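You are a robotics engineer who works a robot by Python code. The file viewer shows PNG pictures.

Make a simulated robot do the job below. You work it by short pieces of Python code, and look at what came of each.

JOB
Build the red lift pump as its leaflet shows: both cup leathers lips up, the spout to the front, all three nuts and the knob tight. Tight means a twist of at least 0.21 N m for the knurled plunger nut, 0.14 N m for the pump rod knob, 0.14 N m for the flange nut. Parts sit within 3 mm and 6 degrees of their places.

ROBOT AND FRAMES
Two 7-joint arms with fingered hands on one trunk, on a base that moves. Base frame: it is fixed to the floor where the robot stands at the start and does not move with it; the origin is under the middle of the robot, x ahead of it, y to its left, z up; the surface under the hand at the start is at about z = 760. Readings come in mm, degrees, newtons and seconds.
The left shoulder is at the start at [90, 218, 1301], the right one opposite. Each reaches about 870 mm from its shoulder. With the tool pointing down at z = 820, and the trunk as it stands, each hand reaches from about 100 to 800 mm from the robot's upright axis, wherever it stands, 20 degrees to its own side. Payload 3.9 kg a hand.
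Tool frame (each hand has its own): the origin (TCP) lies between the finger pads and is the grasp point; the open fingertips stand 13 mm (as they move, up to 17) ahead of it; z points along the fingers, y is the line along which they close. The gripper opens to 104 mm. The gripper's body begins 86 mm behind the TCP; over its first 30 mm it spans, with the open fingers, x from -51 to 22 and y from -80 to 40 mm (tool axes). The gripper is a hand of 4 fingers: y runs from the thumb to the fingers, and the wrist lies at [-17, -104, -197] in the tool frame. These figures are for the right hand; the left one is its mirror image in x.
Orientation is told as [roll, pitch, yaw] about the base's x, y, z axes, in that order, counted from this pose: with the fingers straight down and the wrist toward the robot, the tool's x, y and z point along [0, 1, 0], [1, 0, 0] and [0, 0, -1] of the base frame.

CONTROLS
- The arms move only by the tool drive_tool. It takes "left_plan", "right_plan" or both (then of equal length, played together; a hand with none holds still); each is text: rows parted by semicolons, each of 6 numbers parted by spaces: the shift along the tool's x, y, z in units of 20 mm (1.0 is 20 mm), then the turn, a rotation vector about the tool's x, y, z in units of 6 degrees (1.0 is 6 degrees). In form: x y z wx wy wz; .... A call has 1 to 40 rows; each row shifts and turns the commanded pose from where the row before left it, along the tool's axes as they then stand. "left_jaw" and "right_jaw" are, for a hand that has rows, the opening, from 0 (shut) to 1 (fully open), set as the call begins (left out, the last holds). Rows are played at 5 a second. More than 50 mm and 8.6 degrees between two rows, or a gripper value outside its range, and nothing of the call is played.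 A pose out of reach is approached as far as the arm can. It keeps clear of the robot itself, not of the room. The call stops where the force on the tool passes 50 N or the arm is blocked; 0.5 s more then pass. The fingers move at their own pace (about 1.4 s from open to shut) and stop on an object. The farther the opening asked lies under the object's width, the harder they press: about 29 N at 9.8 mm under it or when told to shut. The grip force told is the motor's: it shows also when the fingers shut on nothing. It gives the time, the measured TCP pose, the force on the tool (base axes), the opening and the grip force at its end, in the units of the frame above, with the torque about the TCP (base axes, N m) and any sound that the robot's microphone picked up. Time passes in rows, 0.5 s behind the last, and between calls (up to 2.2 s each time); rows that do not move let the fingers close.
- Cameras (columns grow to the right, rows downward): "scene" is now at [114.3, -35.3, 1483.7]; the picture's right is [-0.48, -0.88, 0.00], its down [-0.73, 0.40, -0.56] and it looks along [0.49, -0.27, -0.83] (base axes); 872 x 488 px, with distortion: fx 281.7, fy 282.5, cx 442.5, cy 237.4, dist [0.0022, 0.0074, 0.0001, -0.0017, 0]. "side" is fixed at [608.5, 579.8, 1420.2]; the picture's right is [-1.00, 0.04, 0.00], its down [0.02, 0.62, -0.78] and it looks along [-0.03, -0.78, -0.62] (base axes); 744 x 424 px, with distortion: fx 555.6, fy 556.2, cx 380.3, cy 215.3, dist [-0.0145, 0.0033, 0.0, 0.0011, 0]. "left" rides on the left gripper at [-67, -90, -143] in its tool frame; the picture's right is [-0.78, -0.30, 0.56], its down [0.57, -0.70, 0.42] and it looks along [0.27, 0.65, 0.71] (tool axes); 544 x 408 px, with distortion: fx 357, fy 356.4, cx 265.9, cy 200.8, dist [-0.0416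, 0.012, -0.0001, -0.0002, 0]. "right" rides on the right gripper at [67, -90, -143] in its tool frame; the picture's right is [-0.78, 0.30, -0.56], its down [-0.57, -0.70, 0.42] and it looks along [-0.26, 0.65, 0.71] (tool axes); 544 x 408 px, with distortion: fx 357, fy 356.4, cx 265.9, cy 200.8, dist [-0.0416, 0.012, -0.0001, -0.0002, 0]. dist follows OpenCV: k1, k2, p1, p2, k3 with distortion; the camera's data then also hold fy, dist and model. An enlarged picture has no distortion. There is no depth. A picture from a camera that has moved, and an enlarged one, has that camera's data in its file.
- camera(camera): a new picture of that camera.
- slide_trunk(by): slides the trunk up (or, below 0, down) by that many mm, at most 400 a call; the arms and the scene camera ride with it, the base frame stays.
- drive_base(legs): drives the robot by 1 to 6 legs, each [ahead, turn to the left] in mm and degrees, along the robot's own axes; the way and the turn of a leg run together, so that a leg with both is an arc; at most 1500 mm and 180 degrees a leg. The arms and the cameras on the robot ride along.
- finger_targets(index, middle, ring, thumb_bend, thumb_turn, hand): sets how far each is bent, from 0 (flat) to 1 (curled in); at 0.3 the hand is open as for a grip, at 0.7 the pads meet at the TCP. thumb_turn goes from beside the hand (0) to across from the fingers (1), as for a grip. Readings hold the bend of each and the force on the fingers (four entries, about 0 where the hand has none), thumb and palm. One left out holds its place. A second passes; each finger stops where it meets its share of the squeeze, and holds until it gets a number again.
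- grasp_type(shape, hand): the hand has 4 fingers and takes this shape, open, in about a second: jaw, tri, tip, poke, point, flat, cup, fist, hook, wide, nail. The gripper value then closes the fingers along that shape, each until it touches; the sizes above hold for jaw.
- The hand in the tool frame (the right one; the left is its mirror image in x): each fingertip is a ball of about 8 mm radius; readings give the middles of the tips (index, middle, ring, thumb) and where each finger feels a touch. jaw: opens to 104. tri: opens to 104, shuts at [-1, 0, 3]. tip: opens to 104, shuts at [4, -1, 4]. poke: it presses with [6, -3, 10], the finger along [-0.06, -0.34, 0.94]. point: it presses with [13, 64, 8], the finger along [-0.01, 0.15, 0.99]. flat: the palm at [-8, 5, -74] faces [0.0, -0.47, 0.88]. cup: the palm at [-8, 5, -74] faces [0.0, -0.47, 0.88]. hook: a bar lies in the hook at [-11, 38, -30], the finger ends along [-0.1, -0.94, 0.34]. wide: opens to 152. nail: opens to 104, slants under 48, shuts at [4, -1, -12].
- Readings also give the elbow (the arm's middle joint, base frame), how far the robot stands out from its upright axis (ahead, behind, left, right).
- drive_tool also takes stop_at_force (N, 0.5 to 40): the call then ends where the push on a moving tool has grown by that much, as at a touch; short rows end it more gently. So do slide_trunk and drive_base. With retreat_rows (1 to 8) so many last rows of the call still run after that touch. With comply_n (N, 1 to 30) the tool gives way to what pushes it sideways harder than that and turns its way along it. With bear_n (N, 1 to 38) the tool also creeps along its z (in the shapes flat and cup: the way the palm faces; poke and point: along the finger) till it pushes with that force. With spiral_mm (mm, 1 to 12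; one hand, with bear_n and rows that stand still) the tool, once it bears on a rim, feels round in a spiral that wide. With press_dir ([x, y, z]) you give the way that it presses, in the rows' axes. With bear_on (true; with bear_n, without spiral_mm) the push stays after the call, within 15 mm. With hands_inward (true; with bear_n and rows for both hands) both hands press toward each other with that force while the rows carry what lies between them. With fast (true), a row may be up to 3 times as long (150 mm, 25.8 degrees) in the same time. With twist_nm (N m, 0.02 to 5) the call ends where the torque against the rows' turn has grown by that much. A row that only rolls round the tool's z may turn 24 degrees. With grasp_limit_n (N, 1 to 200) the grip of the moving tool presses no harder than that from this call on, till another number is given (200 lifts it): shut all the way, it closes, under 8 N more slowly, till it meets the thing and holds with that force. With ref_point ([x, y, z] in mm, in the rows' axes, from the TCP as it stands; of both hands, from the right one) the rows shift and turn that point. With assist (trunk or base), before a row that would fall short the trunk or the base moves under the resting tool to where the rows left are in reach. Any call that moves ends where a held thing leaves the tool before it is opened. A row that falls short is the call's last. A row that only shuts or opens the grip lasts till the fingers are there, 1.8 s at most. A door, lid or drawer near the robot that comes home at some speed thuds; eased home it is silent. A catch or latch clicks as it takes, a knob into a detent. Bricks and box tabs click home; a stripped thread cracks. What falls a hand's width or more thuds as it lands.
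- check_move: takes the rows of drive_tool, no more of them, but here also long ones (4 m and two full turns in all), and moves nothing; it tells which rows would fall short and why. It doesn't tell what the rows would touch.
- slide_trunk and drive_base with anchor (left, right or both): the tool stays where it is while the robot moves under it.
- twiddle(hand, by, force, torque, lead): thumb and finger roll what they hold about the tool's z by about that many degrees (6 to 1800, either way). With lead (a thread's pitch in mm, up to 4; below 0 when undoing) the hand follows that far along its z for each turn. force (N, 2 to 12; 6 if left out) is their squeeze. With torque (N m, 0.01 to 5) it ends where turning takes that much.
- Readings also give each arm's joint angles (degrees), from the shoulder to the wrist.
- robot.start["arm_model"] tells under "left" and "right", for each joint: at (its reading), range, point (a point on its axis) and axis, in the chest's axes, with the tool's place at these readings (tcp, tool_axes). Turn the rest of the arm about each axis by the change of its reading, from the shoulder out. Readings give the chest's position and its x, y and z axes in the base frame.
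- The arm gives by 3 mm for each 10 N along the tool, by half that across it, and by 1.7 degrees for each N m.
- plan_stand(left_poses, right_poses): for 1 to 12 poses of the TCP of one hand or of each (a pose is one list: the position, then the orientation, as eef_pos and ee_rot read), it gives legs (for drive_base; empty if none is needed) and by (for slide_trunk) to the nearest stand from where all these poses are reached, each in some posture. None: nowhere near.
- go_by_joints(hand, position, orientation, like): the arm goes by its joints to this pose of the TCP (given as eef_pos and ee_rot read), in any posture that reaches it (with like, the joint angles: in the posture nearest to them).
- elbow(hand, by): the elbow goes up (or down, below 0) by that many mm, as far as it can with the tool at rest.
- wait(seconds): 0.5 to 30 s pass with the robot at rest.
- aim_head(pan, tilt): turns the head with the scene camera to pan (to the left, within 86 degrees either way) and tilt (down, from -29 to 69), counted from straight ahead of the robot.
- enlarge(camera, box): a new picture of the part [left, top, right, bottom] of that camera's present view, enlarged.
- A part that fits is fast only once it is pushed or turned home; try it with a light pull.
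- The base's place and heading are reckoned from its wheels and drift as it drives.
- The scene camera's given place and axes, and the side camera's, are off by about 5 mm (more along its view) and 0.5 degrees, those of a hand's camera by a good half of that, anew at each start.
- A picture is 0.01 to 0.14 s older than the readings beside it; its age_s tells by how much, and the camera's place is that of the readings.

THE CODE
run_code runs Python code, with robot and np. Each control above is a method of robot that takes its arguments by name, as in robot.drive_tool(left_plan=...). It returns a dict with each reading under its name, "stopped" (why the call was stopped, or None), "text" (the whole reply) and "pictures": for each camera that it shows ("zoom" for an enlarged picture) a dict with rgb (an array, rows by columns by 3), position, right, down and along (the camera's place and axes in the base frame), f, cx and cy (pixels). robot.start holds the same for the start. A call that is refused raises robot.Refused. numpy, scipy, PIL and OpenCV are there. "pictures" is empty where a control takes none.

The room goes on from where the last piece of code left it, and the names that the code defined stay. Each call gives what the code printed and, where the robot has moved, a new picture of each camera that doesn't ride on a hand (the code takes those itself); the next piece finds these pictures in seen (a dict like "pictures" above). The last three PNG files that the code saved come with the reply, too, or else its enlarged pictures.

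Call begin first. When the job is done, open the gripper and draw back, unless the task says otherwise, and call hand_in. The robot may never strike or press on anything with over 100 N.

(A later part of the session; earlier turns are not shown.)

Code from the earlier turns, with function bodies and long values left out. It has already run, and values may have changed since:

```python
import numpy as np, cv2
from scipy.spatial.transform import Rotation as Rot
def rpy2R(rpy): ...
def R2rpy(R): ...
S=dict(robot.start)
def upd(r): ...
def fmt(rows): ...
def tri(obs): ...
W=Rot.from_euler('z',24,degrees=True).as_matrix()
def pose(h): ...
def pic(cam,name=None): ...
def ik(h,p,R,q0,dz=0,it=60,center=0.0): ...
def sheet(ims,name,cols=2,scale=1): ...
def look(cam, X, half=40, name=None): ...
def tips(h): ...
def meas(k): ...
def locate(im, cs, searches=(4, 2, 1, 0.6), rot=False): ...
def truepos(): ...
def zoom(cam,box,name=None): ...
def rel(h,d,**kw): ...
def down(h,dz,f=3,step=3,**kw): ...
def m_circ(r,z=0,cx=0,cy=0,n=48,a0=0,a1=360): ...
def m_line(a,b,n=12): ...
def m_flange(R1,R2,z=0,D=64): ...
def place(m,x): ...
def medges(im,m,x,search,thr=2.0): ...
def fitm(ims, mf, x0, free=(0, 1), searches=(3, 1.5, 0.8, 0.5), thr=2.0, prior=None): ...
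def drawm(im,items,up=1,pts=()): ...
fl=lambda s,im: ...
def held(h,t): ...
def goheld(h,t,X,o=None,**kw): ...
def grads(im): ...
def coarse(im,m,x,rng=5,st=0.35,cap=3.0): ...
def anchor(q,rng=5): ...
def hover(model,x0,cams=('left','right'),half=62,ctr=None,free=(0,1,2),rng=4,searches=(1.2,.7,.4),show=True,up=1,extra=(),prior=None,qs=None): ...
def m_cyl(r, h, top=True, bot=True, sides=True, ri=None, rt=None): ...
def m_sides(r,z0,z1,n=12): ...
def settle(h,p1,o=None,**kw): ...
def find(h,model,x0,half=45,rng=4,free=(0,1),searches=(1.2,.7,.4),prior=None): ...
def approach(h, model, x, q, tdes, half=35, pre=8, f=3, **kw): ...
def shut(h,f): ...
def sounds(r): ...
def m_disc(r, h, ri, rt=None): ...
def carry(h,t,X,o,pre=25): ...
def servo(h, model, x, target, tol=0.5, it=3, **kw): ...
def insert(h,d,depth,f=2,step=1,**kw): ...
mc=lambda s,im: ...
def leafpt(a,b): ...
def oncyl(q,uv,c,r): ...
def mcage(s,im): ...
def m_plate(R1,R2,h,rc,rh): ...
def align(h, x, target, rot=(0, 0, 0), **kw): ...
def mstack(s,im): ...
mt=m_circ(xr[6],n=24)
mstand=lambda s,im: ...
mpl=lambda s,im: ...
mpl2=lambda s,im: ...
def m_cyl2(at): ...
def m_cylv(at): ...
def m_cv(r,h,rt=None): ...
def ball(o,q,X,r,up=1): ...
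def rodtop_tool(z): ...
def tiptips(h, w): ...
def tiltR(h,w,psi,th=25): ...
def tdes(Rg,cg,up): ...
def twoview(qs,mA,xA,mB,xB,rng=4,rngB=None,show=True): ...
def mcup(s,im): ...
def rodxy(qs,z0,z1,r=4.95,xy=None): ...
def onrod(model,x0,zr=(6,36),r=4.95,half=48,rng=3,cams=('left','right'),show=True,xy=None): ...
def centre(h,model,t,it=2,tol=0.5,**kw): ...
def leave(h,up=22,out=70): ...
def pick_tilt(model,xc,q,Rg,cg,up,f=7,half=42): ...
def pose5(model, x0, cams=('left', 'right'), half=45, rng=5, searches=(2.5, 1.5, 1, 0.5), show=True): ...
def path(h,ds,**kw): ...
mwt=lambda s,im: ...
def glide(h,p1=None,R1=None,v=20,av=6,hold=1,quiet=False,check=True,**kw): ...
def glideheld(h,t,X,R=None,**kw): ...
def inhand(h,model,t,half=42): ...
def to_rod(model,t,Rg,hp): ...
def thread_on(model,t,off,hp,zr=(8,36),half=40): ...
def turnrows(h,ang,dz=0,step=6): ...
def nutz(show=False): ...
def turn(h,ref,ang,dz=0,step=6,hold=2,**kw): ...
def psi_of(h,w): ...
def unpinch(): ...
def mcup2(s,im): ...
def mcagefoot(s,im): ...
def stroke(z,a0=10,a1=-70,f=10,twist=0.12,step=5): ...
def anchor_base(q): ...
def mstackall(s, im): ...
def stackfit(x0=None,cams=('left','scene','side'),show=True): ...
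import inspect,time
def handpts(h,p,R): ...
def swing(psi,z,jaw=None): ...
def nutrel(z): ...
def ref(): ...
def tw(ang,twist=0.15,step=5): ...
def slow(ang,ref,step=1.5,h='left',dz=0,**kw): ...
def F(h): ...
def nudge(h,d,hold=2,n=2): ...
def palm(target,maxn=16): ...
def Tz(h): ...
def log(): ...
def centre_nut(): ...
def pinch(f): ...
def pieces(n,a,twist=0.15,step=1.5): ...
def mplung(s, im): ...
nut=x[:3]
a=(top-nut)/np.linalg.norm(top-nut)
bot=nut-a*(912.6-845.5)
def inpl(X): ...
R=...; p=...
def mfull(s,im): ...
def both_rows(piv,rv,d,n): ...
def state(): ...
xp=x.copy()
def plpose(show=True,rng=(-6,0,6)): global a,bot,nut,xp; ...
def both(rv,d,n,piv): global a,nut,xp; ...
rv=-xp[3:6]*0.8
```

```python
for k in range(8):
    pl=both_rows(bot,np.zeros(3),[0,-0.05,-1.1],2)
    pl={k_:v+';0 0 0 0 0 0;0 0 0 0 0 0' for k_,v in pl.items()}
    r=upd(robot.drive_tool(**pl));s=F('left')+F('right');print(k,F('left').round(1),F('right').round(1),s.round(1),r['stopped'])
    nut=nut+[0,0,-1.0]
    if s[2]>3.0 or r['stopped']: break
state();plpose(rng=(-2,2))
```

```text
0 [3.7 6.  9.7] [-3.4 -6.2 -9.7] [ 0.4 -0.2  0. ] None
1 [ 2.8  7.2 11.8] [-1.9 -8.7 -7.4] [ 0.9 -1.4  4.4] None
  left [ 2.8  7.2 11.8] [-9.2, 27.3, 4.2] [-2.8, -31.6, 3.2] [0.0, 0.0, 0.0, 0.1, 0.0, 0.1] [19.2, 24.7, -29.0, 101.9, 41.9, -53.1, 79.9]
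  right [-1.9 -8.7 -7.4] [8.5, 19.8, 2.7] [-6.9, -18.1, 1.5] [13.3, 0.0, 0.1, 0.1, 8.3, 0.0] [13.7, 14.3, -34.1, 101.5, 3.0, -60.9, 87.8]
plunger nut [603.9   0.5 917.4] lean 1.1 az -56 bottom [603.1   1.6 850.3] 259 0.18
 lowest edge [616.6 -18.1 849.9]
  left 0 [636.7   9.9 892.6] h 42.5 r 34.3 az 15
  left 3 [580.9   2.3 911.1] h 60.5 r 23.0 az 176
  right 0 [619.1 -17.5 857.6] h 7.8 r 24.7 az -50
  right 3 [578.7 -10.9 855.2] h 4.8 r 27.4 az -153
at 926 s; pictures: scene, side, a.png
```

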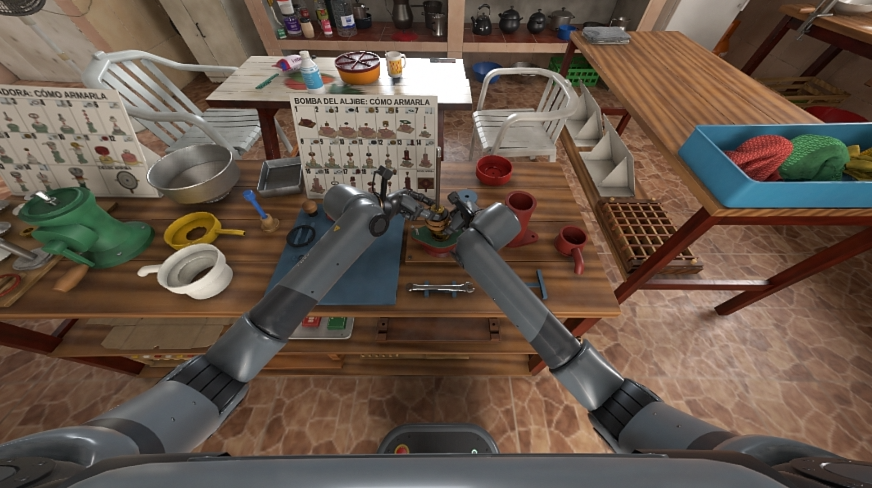

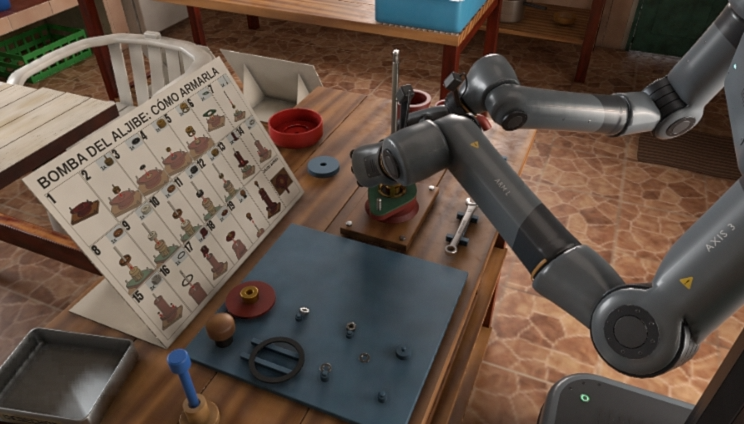

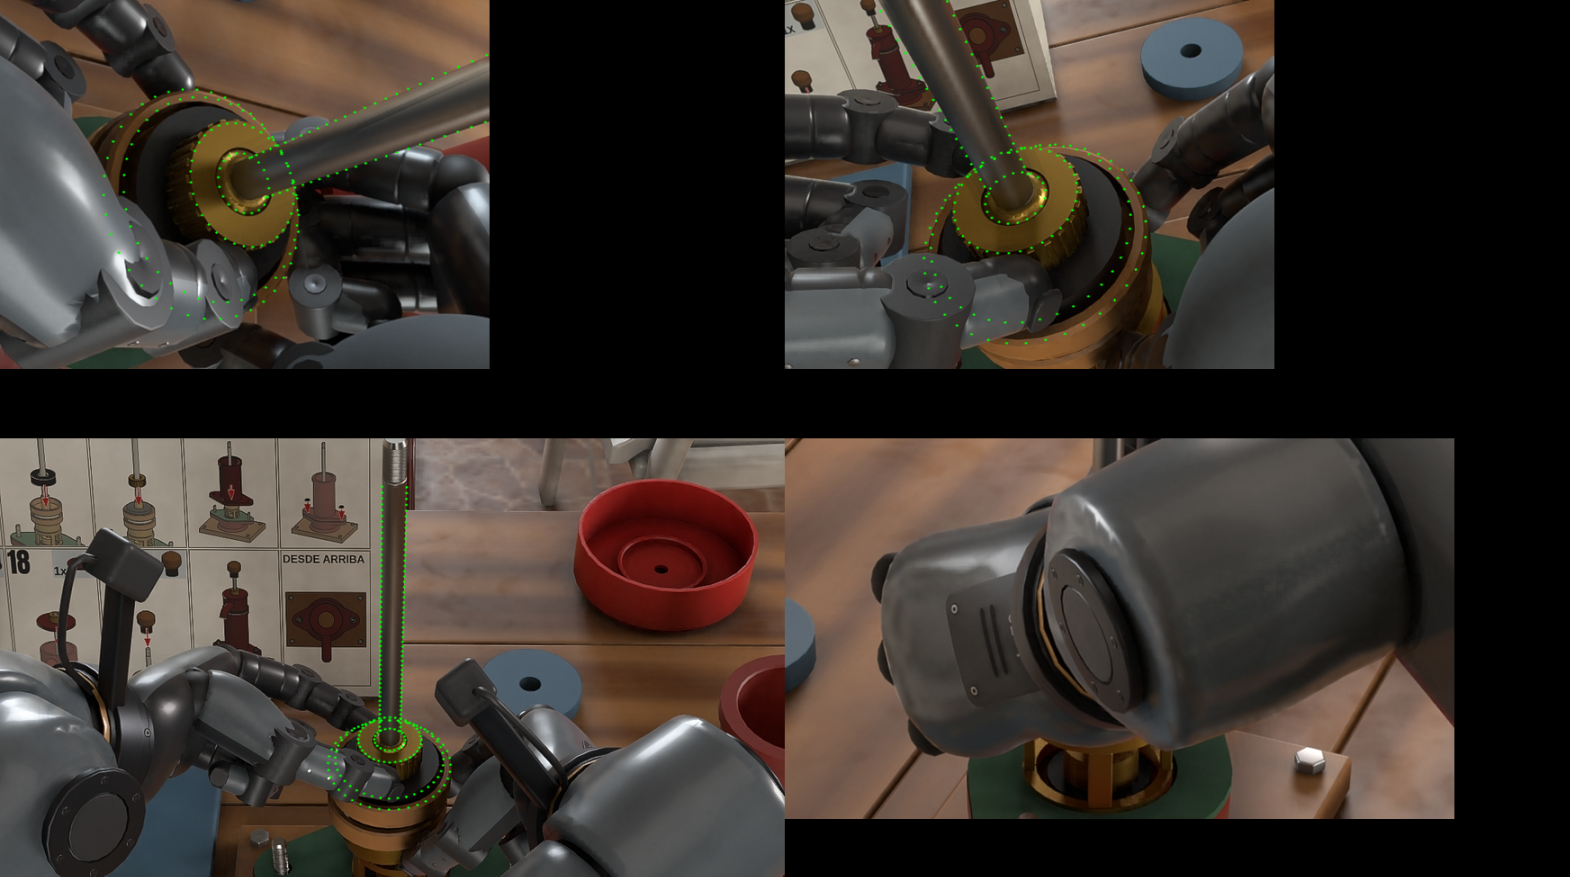

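```python
Rl=pose('left')[1];dl=Rl.T@np.array([1,3.5,4.5])/20/3
r=upd(robot.drive_tool(left_plan=fmt([np.r_[dl,0,0,0]]*3+[np.zeros(6)]*4),right_plan=fmt([np.zeros(6)]*7),right_jaw=0.36));sounds(r)
state();plpose(rng=(-5,0,5))
```

```text
left [ 3.6  2.1 13.4] [-9.3, 24.1, 3.2] [-1.7, -25.9, 3.1] [0.0, 0.0, 0.0, 0.0, 0.0, 0.0] [19.3, 25.0, -28.8, 102.4, 42.0, -53.4, 80.0]
  right [-3.4 -2.7 -4.8] [9.2, 26.1, 4.0] [-4.4, -30.8, 2.8] [0.0, 0.1, 0.0, 0.0, 0.1, 0.1] [13.9, 14.2, -34.2, 101.8, 3.0, -61.1, 87.8]
plunger nut [608.6   7.  917.5] lean 4.1 az 50 bottom [605.4   3.3 850.6] 143 0.28
 lowest edge [620.8  21.4 848.8]
  left 0 [632.7  13.4 899.1] h 50.2 r 26.0 az 16
  left 3 [584.3   7.3 912.6] h 61.1 r 24.0 az 179
  right 0 [625.7 -16.4 862.8] h 12.0 r 28.4 az -46
  right 3 [569.4  -0.6 864.5] h 12.0 r 36.9 az -173
at 931 s; pictures: scene, side, a.png
```

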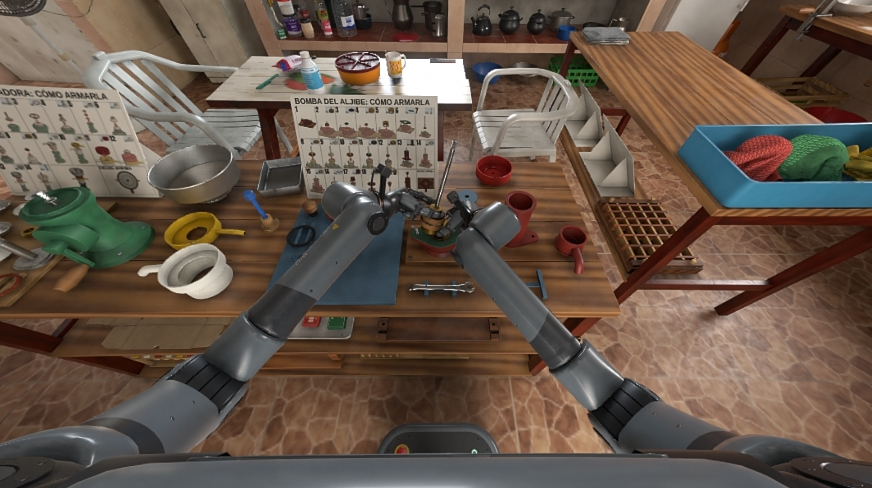

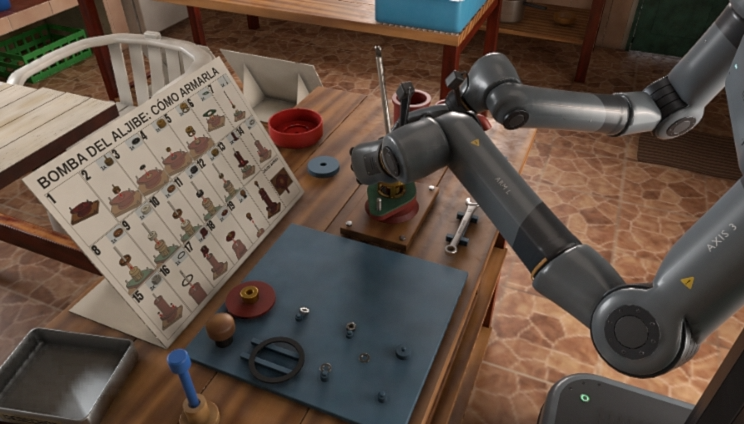

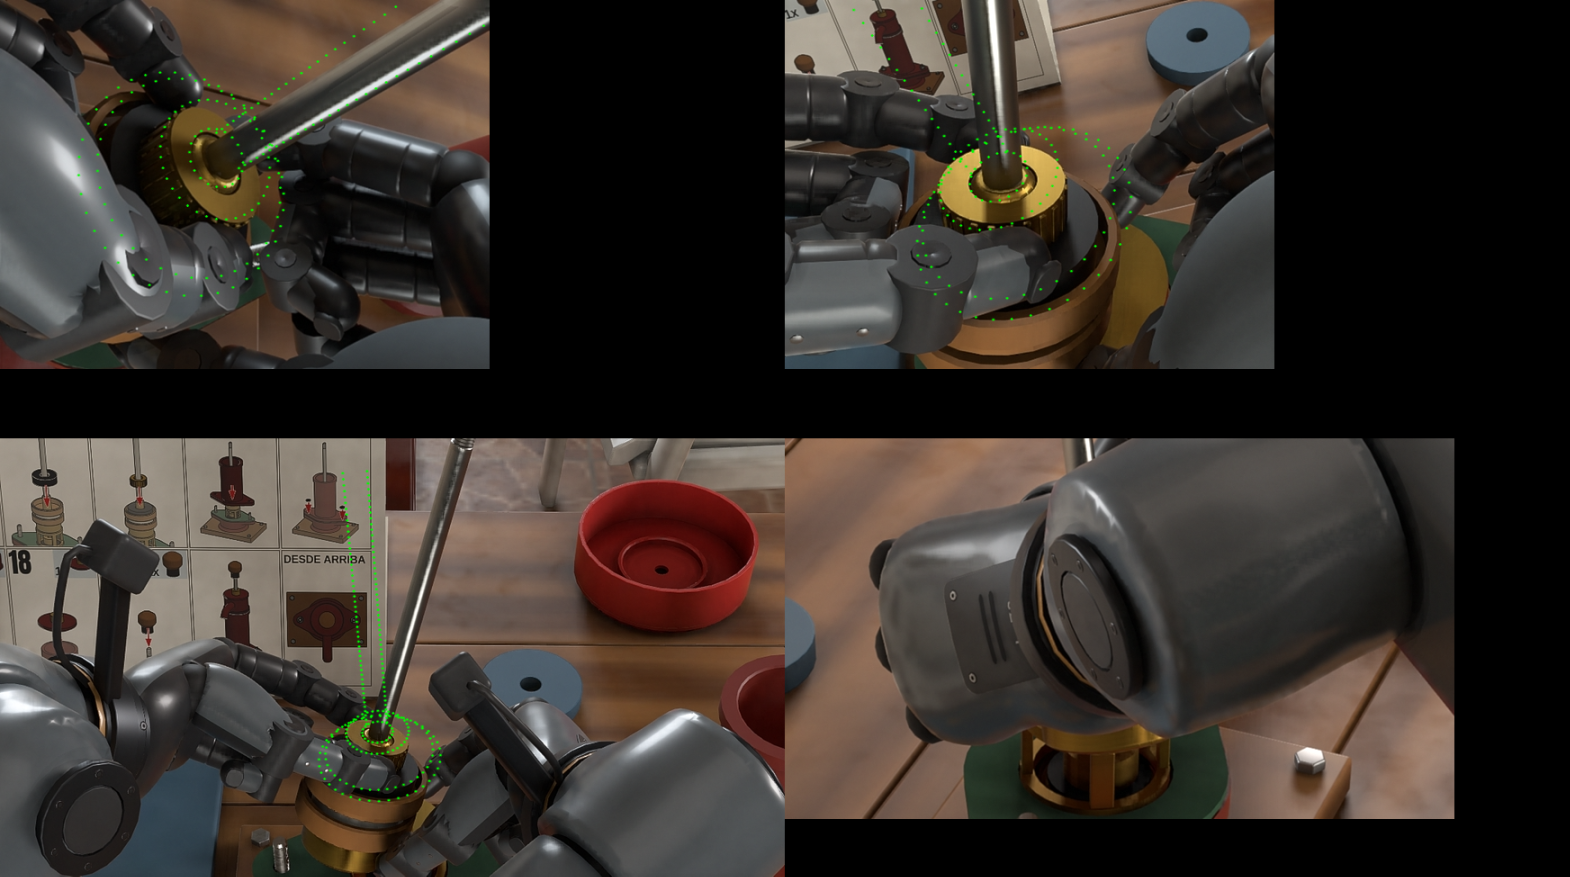

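```python
xp=np.r_[606,6,915,14,10,0.];nut=xp[:3];a=Rot.from_rotvec(np.radians(xp[3:6])).apply([0,0,1])
plpose(rng=(-5,0,5))
c=np.array([605,10,860.])
sheet([look('scene',c,45)['rgb'],look('side',c-[0,0,25],40)['rgb'],pic('left')['rgb'],pic('right')['rgb']],'b.png',2,1)
print(S['text'])
```

```text
plunger nut [606.4   6.4 916.3] lean 23.9 az -39 bottom [585.4  23.6 855. ] 230 0.18
 lowest edge [602.2   9.9 845.4]
  left 0 [632.7  13.4 899.1] h 57.8 r 30.8 az 9
  left 3 [584.3   7.3 912.6] h 56.5 r 19.8 az -174
  right 0 [625.7 -16.4 862.8] h 30.0 r 48.9 az -46
  right 3 [569.4  -0.6 864.5] h 9.9 r 28.9 az -131
clock: 930.3
left_eef_pos: [560.9, -232.6, 902.6]
left_ee_rot: [-59.2, 22.9, -12.1]
left_contact_force: [5.1, 1.5, 11.7]
left_mean force: [4.14, 0.47, 13.37]
left_torque: [-0.21, 0.01, 0.04]
left_gripper_width: 35.2
left_finger_force: 6.8
left_shape: tip
left_bend: [0.57, 0.94, 0.96, 0.56, 0.99]
left_finger forces: [0.0, 0.0, 0.0, 0.0, 0.0, 0.0]
left_fingertips: [[-9.3, 24.1, 3.2], [11.1, -4.2, -47.7], [30.4, -6.4, -55.9], [-1.7, -25.9, 3.1]]
left_joint angles: [19.3, 25.0, -28.8, 102.4, 42.0, -53.4, 80.0]
left_elbow: [311.8, 217.0, 968.5]
right_eef_pos: [540.9, -255.3, 864.2]
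right_ee_rot: [41.2, 9.8, -50.6]
right_contact_force: [-3.6, 0.2, -5.2]
right_mean force: [-4.22, -1.08, -4.84]
right_torque: [0.0, -0.08, 0.07]
right_gripper_width: 39.1
right_finger_force: 0.0
right_shape: tip
right_bend: [0.56, 0.93, 0.95, 0.53, 1.0]
right_finger forces: [0.0, 0.1, 0.0, 0.0, 0.1, 0.1]
right_fingertips: [[9.2, 26.1, 4.0], [-11.0, -4.4, -45.3], [-29.7, -6.8, -54.3], [-4.4, -30.8, 2.8]]
right_joint angles: [13.9, 14.2, -34.2, 101.8, 3.0, -61.1, 87.8]
right_elbow: [44.1, -317.2, 942.5]
left joints allow a turn about the tool's z of: [40.0, -130.0]
right joints allow a turn about the tool's z of: [90.0, -340.0]
trunk travel left (down, up): [-665.0, 275.0]
robot x, y, heading: [0.1, 2.2, -24.0]
stands out: [661.0, 242.0, 400.0, 343.0]
chest position: [-1.0, 0.8, 1212.4]
chest axes: [[0.914, -0.4058, 0.0008], [0.4058, 0.914, -0.0001], [-0.0007, 0.0004, 1.0]]
head pan, tilt: [-0.1, 52.1]
stops so far: 3, the hardest at 91 N
at 931 s; pictures: a.png, b.png
```

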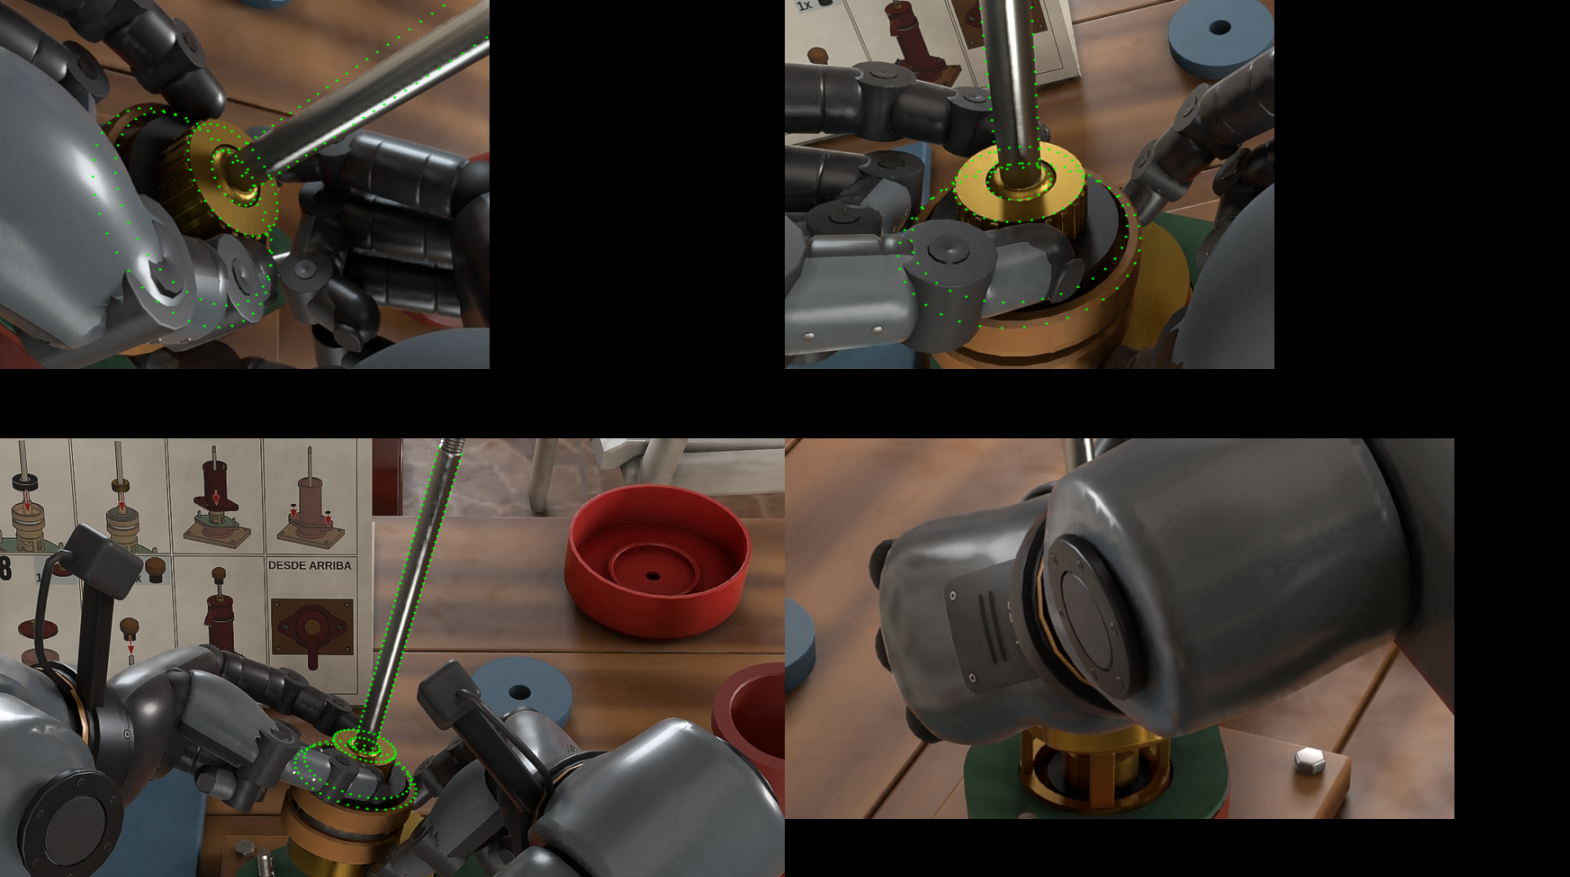

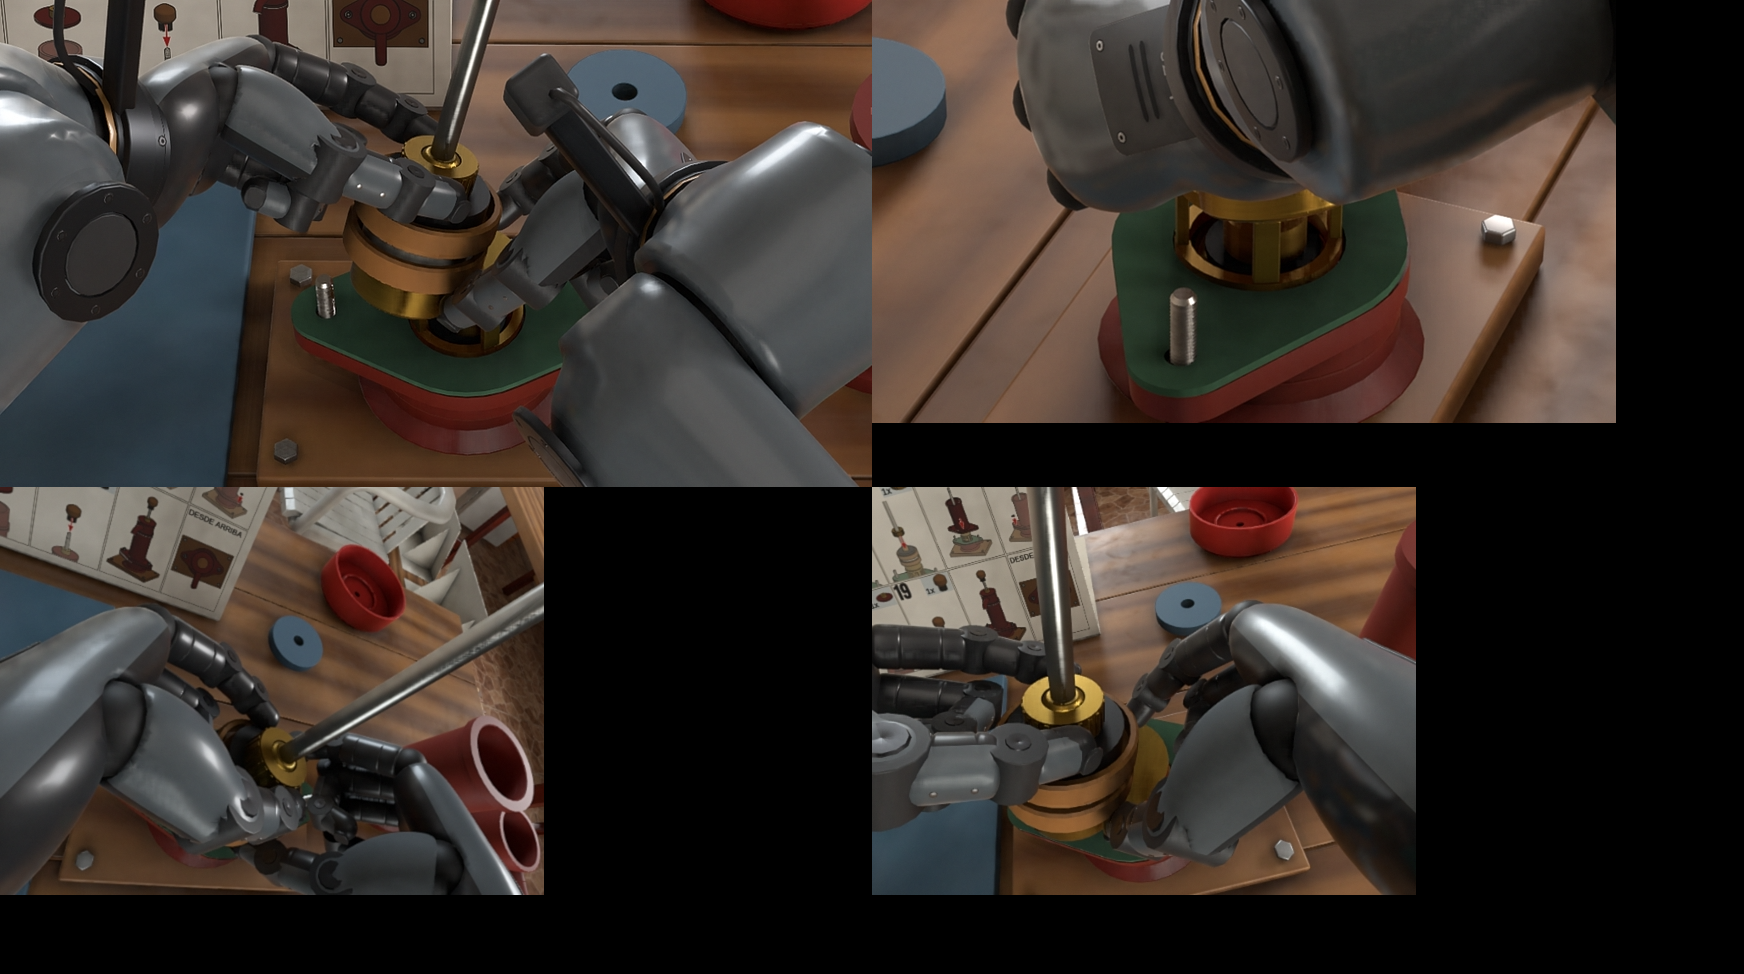

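```python
for k in range(7):
    f=nudge('right',[-0.9,-0.5,-0.6],hold=2,n=2);fl=W@np.array(S['left_contact_force'])
    print(k,f.round(1),fl.round(1),S['left_fingertips'][0],S['left_fingertips'][3],pose('left')[0].round(1))
    if np.linalg.norm(f)<0.8 or fl[2]<5: break
plpose(rng=(-3,3))
```

```text
0 [-3.9 -1.9 -4. ] [ 2.8  1.4 11.3] [-9.3, 24.1, 3.2] [-3.3, -28.6, 3.0] [606.5  14.6 902.9]
1 [-3.1 -1.1 -3. ] [ 1.7  1.1 10.6] [-9.3, 24.1, 3.2] [-3.3, -28.6, 3.0] [606.2  14.3 902.8]
2 [-2.8 -0.8 -3.1] [ 1.3  1.8 10.2] [-8.7, 22.9, 3.6] [-2.8, -27.6, 3.1] [606.1  14.3 902.7]
3 [-0.3  0.1 -0. ] [-0.7 -0.4 13.7] [-9.4, 19.9, 2.5] [-1.9, -25.8, 2.7] [605.4  13.9 905.1]
plunger nut [605.8  14.4 913.2] lean 21.1 az -34 bottom [585.8  27.9 850.5] 153 0.26
 lowest edge [604.2  15.4 842. ]
  left 0 [627.3  11.4 903.8] h 65.3 r 23.6 az -8
  left 3 [582.8   5.8 915.2] h 63.9 r 24.4 az -157
  right 0 [622.1 -19.9 857.1] h 26.6 r 54.2 az -56
  right 3 [570.   -3.1 860.6] h 10.9 r 34.5 az -124
at 937 s; pictures: scene, side, a.png
```

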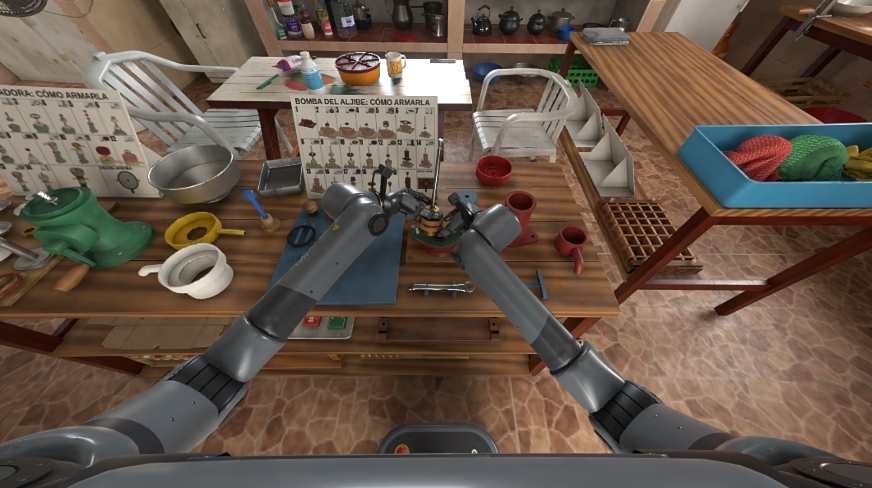

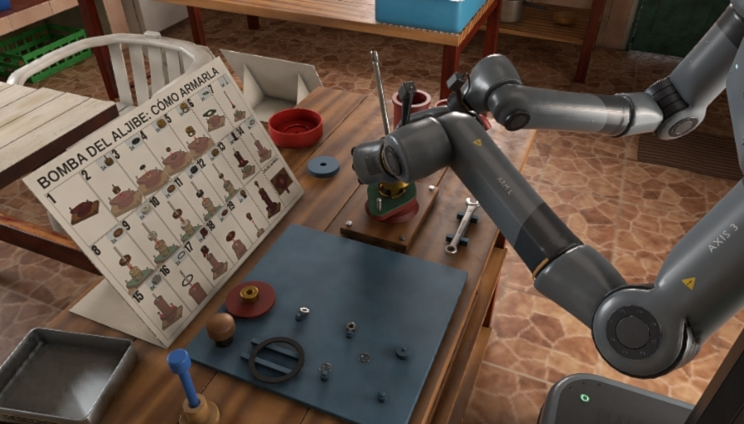

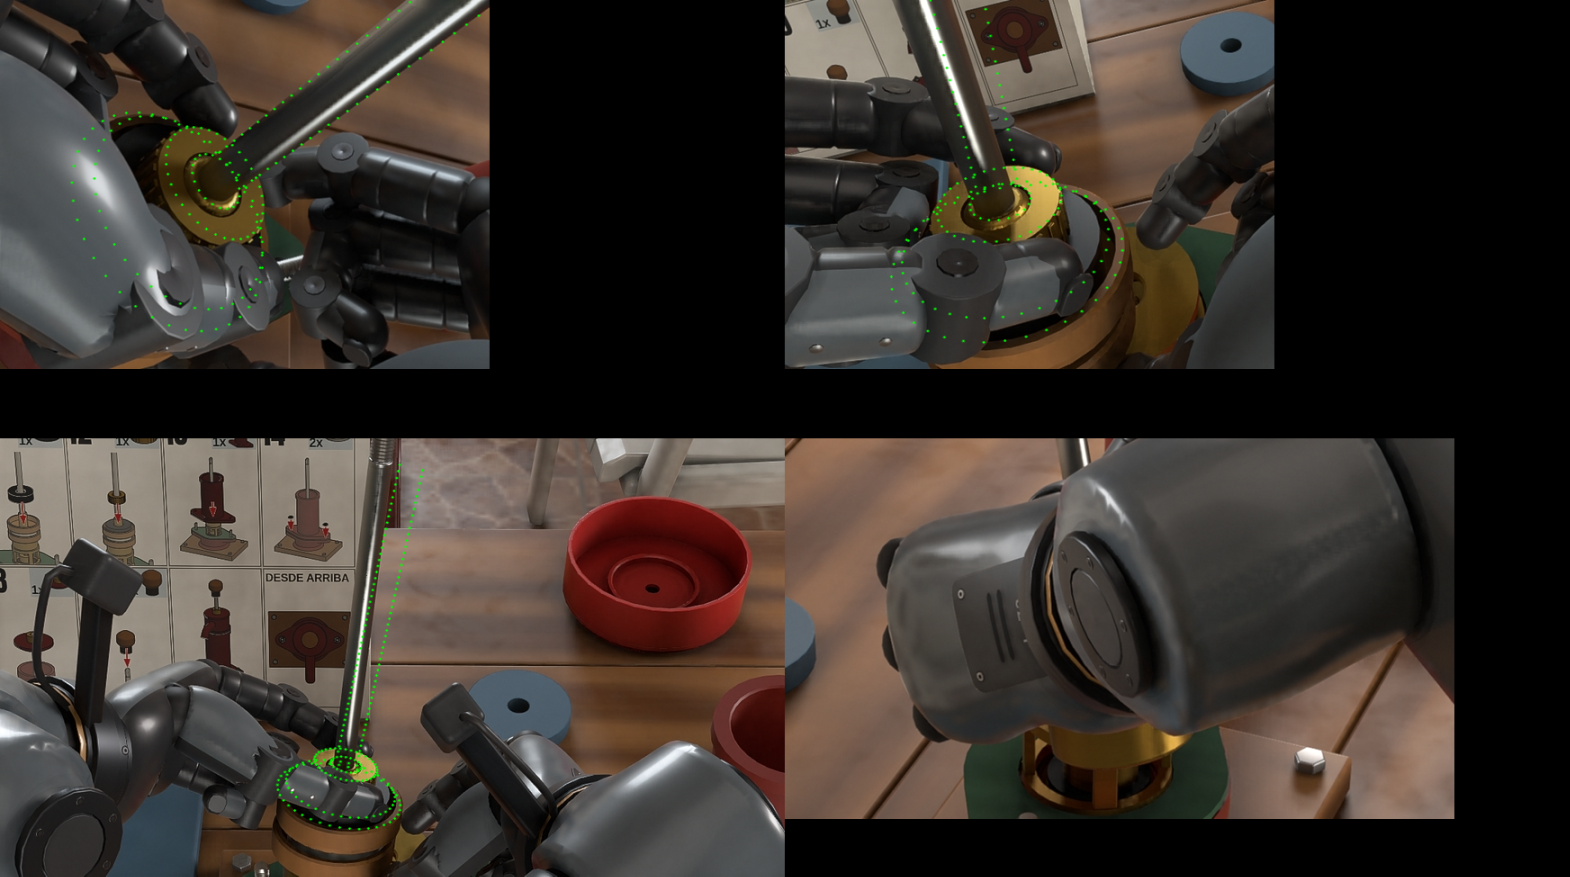

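```python
xp[3:5]=[5,19];a=Rot.from_rotvec(np.radians(xp[3:6])).apply([0,0,1])
plpose(rng=(-3,0,3))
top=nut+a*168.4;print('top',top)
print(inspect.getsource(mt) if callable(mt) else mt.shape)
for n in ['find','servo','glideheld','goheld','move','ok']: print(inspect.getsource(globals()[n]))
def Ralong(a,yaw):
    Q=Rot.from_rotvec(np.cross([0,0,1],a)/np.linalg.norm(np.cross([0,0,1],a))*np.arccos(a[2])).as_matrix();return Q@rpy2R([0,0,yaw])
TR=np.array([3.6,0,-18.])
q0=np.array(S['right_joint angles'])
for yaw in (20,45,70,90):
  for aa in (a,np.array([0,1e-4,1])):
    R1=Ralong(aa,yaw);p1=(top if aa is a else np.array([605,-4,1081]))-R1@TR
    q,e,m,pts=ik('right',p1,R1,q0,0,center=0.3);print(yaw,R2rpy(R1).round(0),p1.round(0),q.round(0),round(e,1),round(m))
```

```text
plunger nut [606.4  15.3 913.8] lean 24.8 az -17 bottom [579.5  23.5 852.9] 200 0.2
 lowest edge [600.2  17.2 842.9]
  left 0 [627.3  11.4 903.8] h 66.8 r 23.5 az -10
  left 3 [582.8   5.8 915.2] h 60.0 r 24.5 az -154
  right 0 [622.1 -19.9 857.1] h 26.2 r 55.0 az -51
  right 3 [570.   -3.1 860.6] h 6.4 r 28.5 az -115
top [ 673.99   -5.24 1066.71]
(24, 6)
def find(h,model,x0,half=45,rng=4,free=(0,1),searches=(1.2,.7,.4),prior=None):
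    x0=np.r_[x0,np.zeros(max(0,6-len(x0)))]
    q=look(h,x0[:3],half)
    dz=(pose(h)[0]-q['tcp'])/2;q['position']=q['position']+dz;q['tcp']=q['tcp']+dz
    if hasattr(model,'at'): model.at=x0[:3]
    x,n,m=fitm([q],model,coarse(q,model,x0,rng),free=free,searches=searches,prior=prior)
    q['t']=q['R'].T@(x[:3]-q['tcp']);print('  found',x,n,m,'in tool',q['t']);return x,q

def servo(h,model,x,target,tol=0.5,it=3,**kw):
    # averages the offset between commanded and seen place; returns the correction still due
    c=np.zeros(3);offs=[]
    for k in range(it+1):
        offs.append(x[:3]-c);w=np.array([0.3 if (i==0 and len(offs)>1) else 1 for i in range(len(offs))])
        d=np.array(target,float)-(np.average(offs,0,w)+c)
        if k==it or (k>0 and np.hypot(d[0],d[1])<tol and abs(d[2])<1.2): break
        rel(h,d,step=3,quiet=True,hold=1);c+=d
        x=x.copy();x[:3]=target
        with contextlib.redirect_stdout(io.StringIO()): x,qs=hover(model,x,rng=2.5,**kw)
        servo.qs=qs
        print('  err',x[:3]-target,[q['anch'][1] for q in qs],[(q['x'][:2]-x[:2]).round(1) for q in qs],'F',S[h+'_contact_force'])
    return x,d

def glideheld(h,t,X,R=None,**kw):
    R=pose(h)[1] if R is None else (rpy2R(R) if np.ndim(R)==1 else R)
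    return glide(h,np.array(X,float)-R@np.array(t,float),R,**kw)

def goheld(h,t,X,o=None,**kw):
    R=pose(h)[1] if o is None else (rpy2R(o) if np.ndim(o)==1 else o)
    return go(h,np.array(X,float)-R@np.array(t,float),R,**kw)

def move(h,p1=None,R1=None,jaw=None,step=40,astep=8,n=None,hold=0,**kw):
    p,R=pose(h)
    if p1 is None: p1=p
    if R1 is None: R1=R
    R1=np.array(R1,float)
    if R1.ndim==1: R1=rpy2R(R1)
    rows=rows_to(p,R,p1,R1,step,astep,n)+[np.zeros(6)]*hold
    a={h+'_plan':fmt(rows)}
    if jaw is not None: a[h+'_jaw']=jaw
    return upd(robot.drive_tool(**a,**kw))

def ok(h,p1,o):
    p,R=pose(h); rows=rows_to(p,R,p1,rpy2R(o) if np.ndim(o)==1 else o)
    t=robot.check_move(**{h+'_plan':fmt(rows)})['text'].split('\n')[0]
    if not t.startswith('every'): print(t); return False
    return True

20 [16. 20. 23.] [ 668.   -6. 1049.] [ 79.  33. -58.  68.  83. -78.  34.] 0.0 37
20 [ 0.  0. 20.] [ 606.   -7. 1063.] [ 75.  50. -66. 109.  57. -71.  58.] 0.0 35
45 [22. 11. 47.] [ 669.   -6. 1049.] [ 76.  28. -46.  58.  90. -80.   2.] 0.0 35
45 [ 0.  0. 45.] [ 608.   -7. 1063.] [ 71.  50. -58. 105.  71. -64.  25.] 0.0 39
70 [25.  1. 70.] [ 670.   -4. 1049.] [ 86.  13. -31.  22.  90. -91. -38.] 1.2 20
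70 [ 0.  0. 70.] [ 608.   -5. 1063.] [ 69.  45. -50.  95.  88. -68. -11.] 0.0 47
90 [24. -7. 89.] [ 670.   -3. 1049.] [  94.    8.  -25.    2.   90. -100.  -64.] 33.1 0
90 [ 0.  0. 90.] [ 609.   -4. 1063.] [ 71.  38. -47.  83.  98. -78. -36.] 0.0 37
at 937 s; pictures: a.png
```

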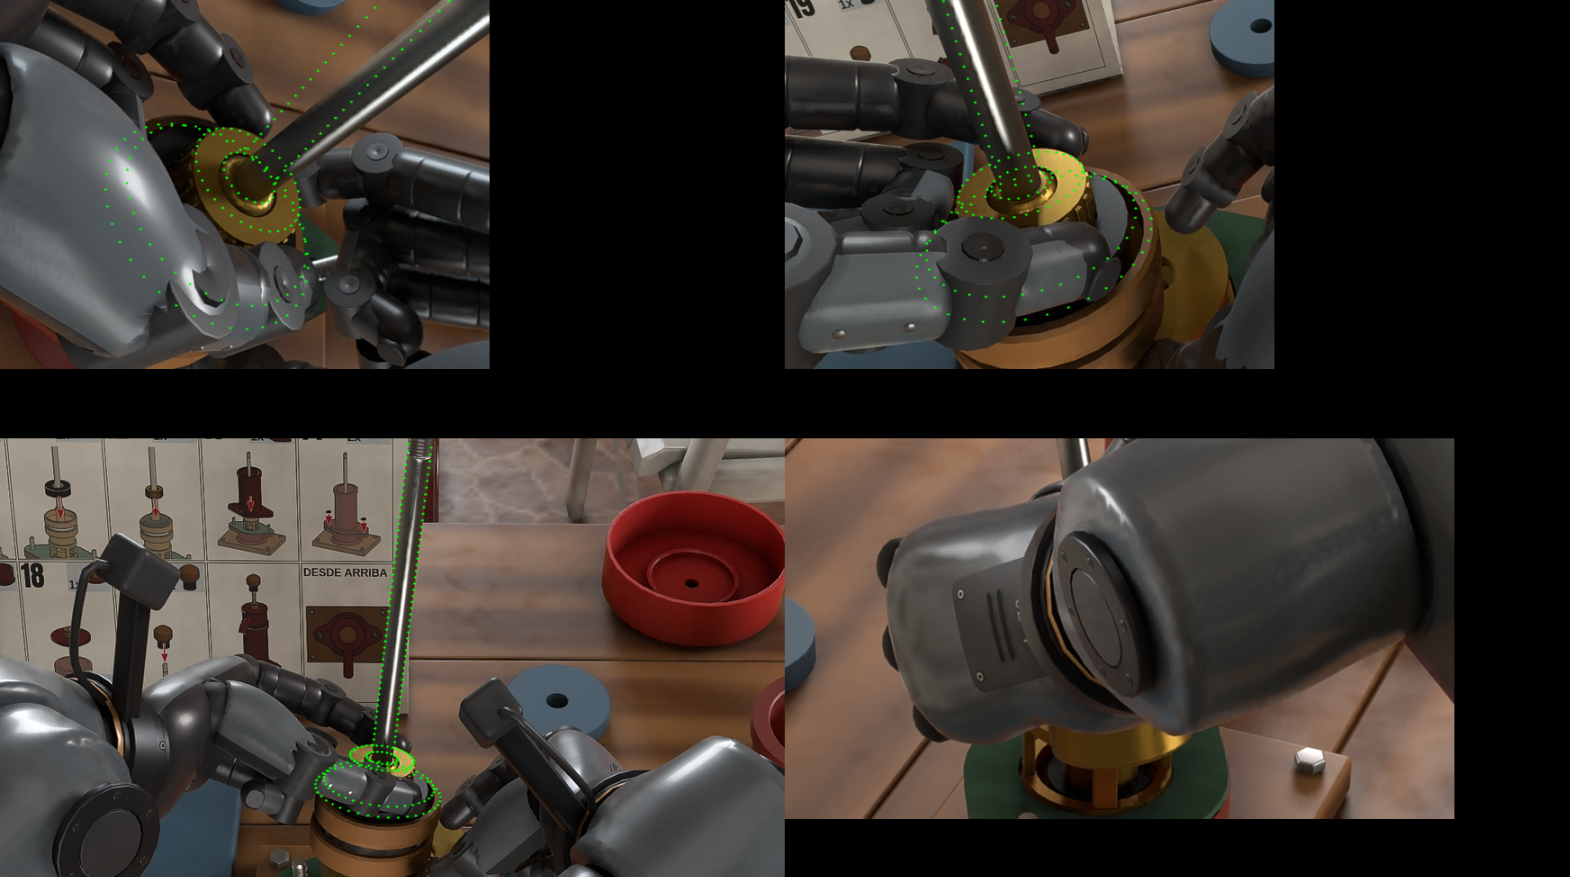

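```python
qs=[look('scene',[660,0,1065],45),look('side',[660,0,1065],45)]
sheet([q['rgb'] for q in qs],'a.png',2,1);print([q['rgb'].shape for q in qs],mt[:2])
```

```text
[(487, 872, 3), (423, 744, 3)] [[ 3.99  0.    0.   -0.    1.    0.  ]
 [ 3.85  1.03  0.   -0.26  0.97  0.  ]]
at 937 s; pictures: a.png
```

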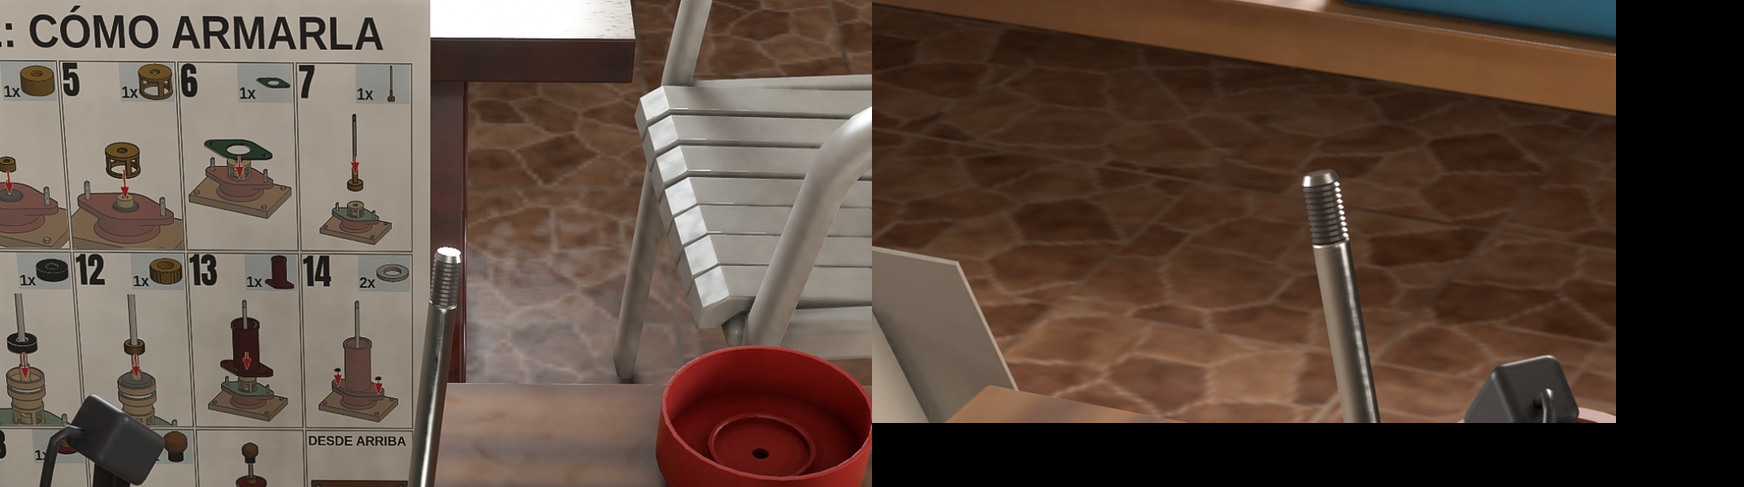

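```python
top,e=tri([(qs[0],(449,253)),(qs[1],(448,175))]);a=(top-nut);print(top,e,np.linalg.norm(a));a/=np.linalg.norm(a);print(a,np.degrees(np.arccos(a[2])))
def Qa(a):
    c=np.cross([0,0,1],a);return Rot.from_rotvec(c/np.linalg.norm(c)*np.arccos(a[2])).as_matrix()
R0,c10=tiltR('right',10,-25,55)
R1=Qa(a)@R0;GP=top-a*38;print(R2rpy(R1),c10,GP)
def lchk(): print('   left',(W@np.array(S['left_contact_force'])).round(1),pose('left')[0].round(1),S['left_fingertips'][0],S['left_fingertips'][3],S['chest position'][2])
p,R=pose('right');glide('right',p-R[:,2]*45+[-4,-6,0],R,v=7,check=False,hold=0);lchk()
q,e,m,pts=ik('right',GP-R1@c10-R1[:,2]*45,R1,np.array(S['right_joint angles']),0,center=0.3);print(q.round(0),e,m)
if S['left_contact_force'][2]>7:
    glideheld('right',c10,GP-R1[:,2]*45+[0,-10,0],R1,v=10,av=2);lchk();print(S['right_joint angles'])
qs=[look('right',GP,50),look('scene',GP,60),look('side',GP,60),look('scene',[600,10,880],60)]
sheet([q['rgb'] for q in qs],'a.png',2,1)
```

```text
[ 640.42   -4.16 1076.99] [0.48, 0.48] 167.79014465990917
[ 0.2  -0.12  0.97] 13.50039852494327
[ 6.8  11.69  0.7 ] [ 4.12 -0.6   3.6 ] [ 632.72    0.24 1040.04]
right p [595.3 -22.  864.5] rpy [ 40.8  10.2 -26.8] F [-1.  -1.4 -0.7] T [-0.01 -0.02  0.  ] w 37.7 gf 0.1 ff [0.1, 0.0, 0.0, 0.1, 0.6, 0.1] stop: stopped in row 5 (left hand): the held thing left the tool; the commanded pose is now the measured one
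Traceback (most recent call last):
  File "code145", line 7, in <module>
    p,R=pose('right');glide('right',p-R[:,2]*45+[-4,-6,0],R,v=7,check=False,hold=0);lchk()
                      ~~~~~^^^^^^^^^^^^^^^^^^^^^^^^^^^^^^^^^^^^^^^^^^^^^^^^^^^^^^^^
  File "code83", line 12, in glide
    if r.get('stopped') and 'stop_at_force' not in kw: raise RuntimeError(r['stopped'])
                                                       ^^^^^^^^^^^^^^^^^^^^^^^^^^^^^^^^
RuntimeError: stopped in row 5 (left hand): the held thing left the tool; the commanded pose is now the measured one
at 938 s; pictures: scene, side
```

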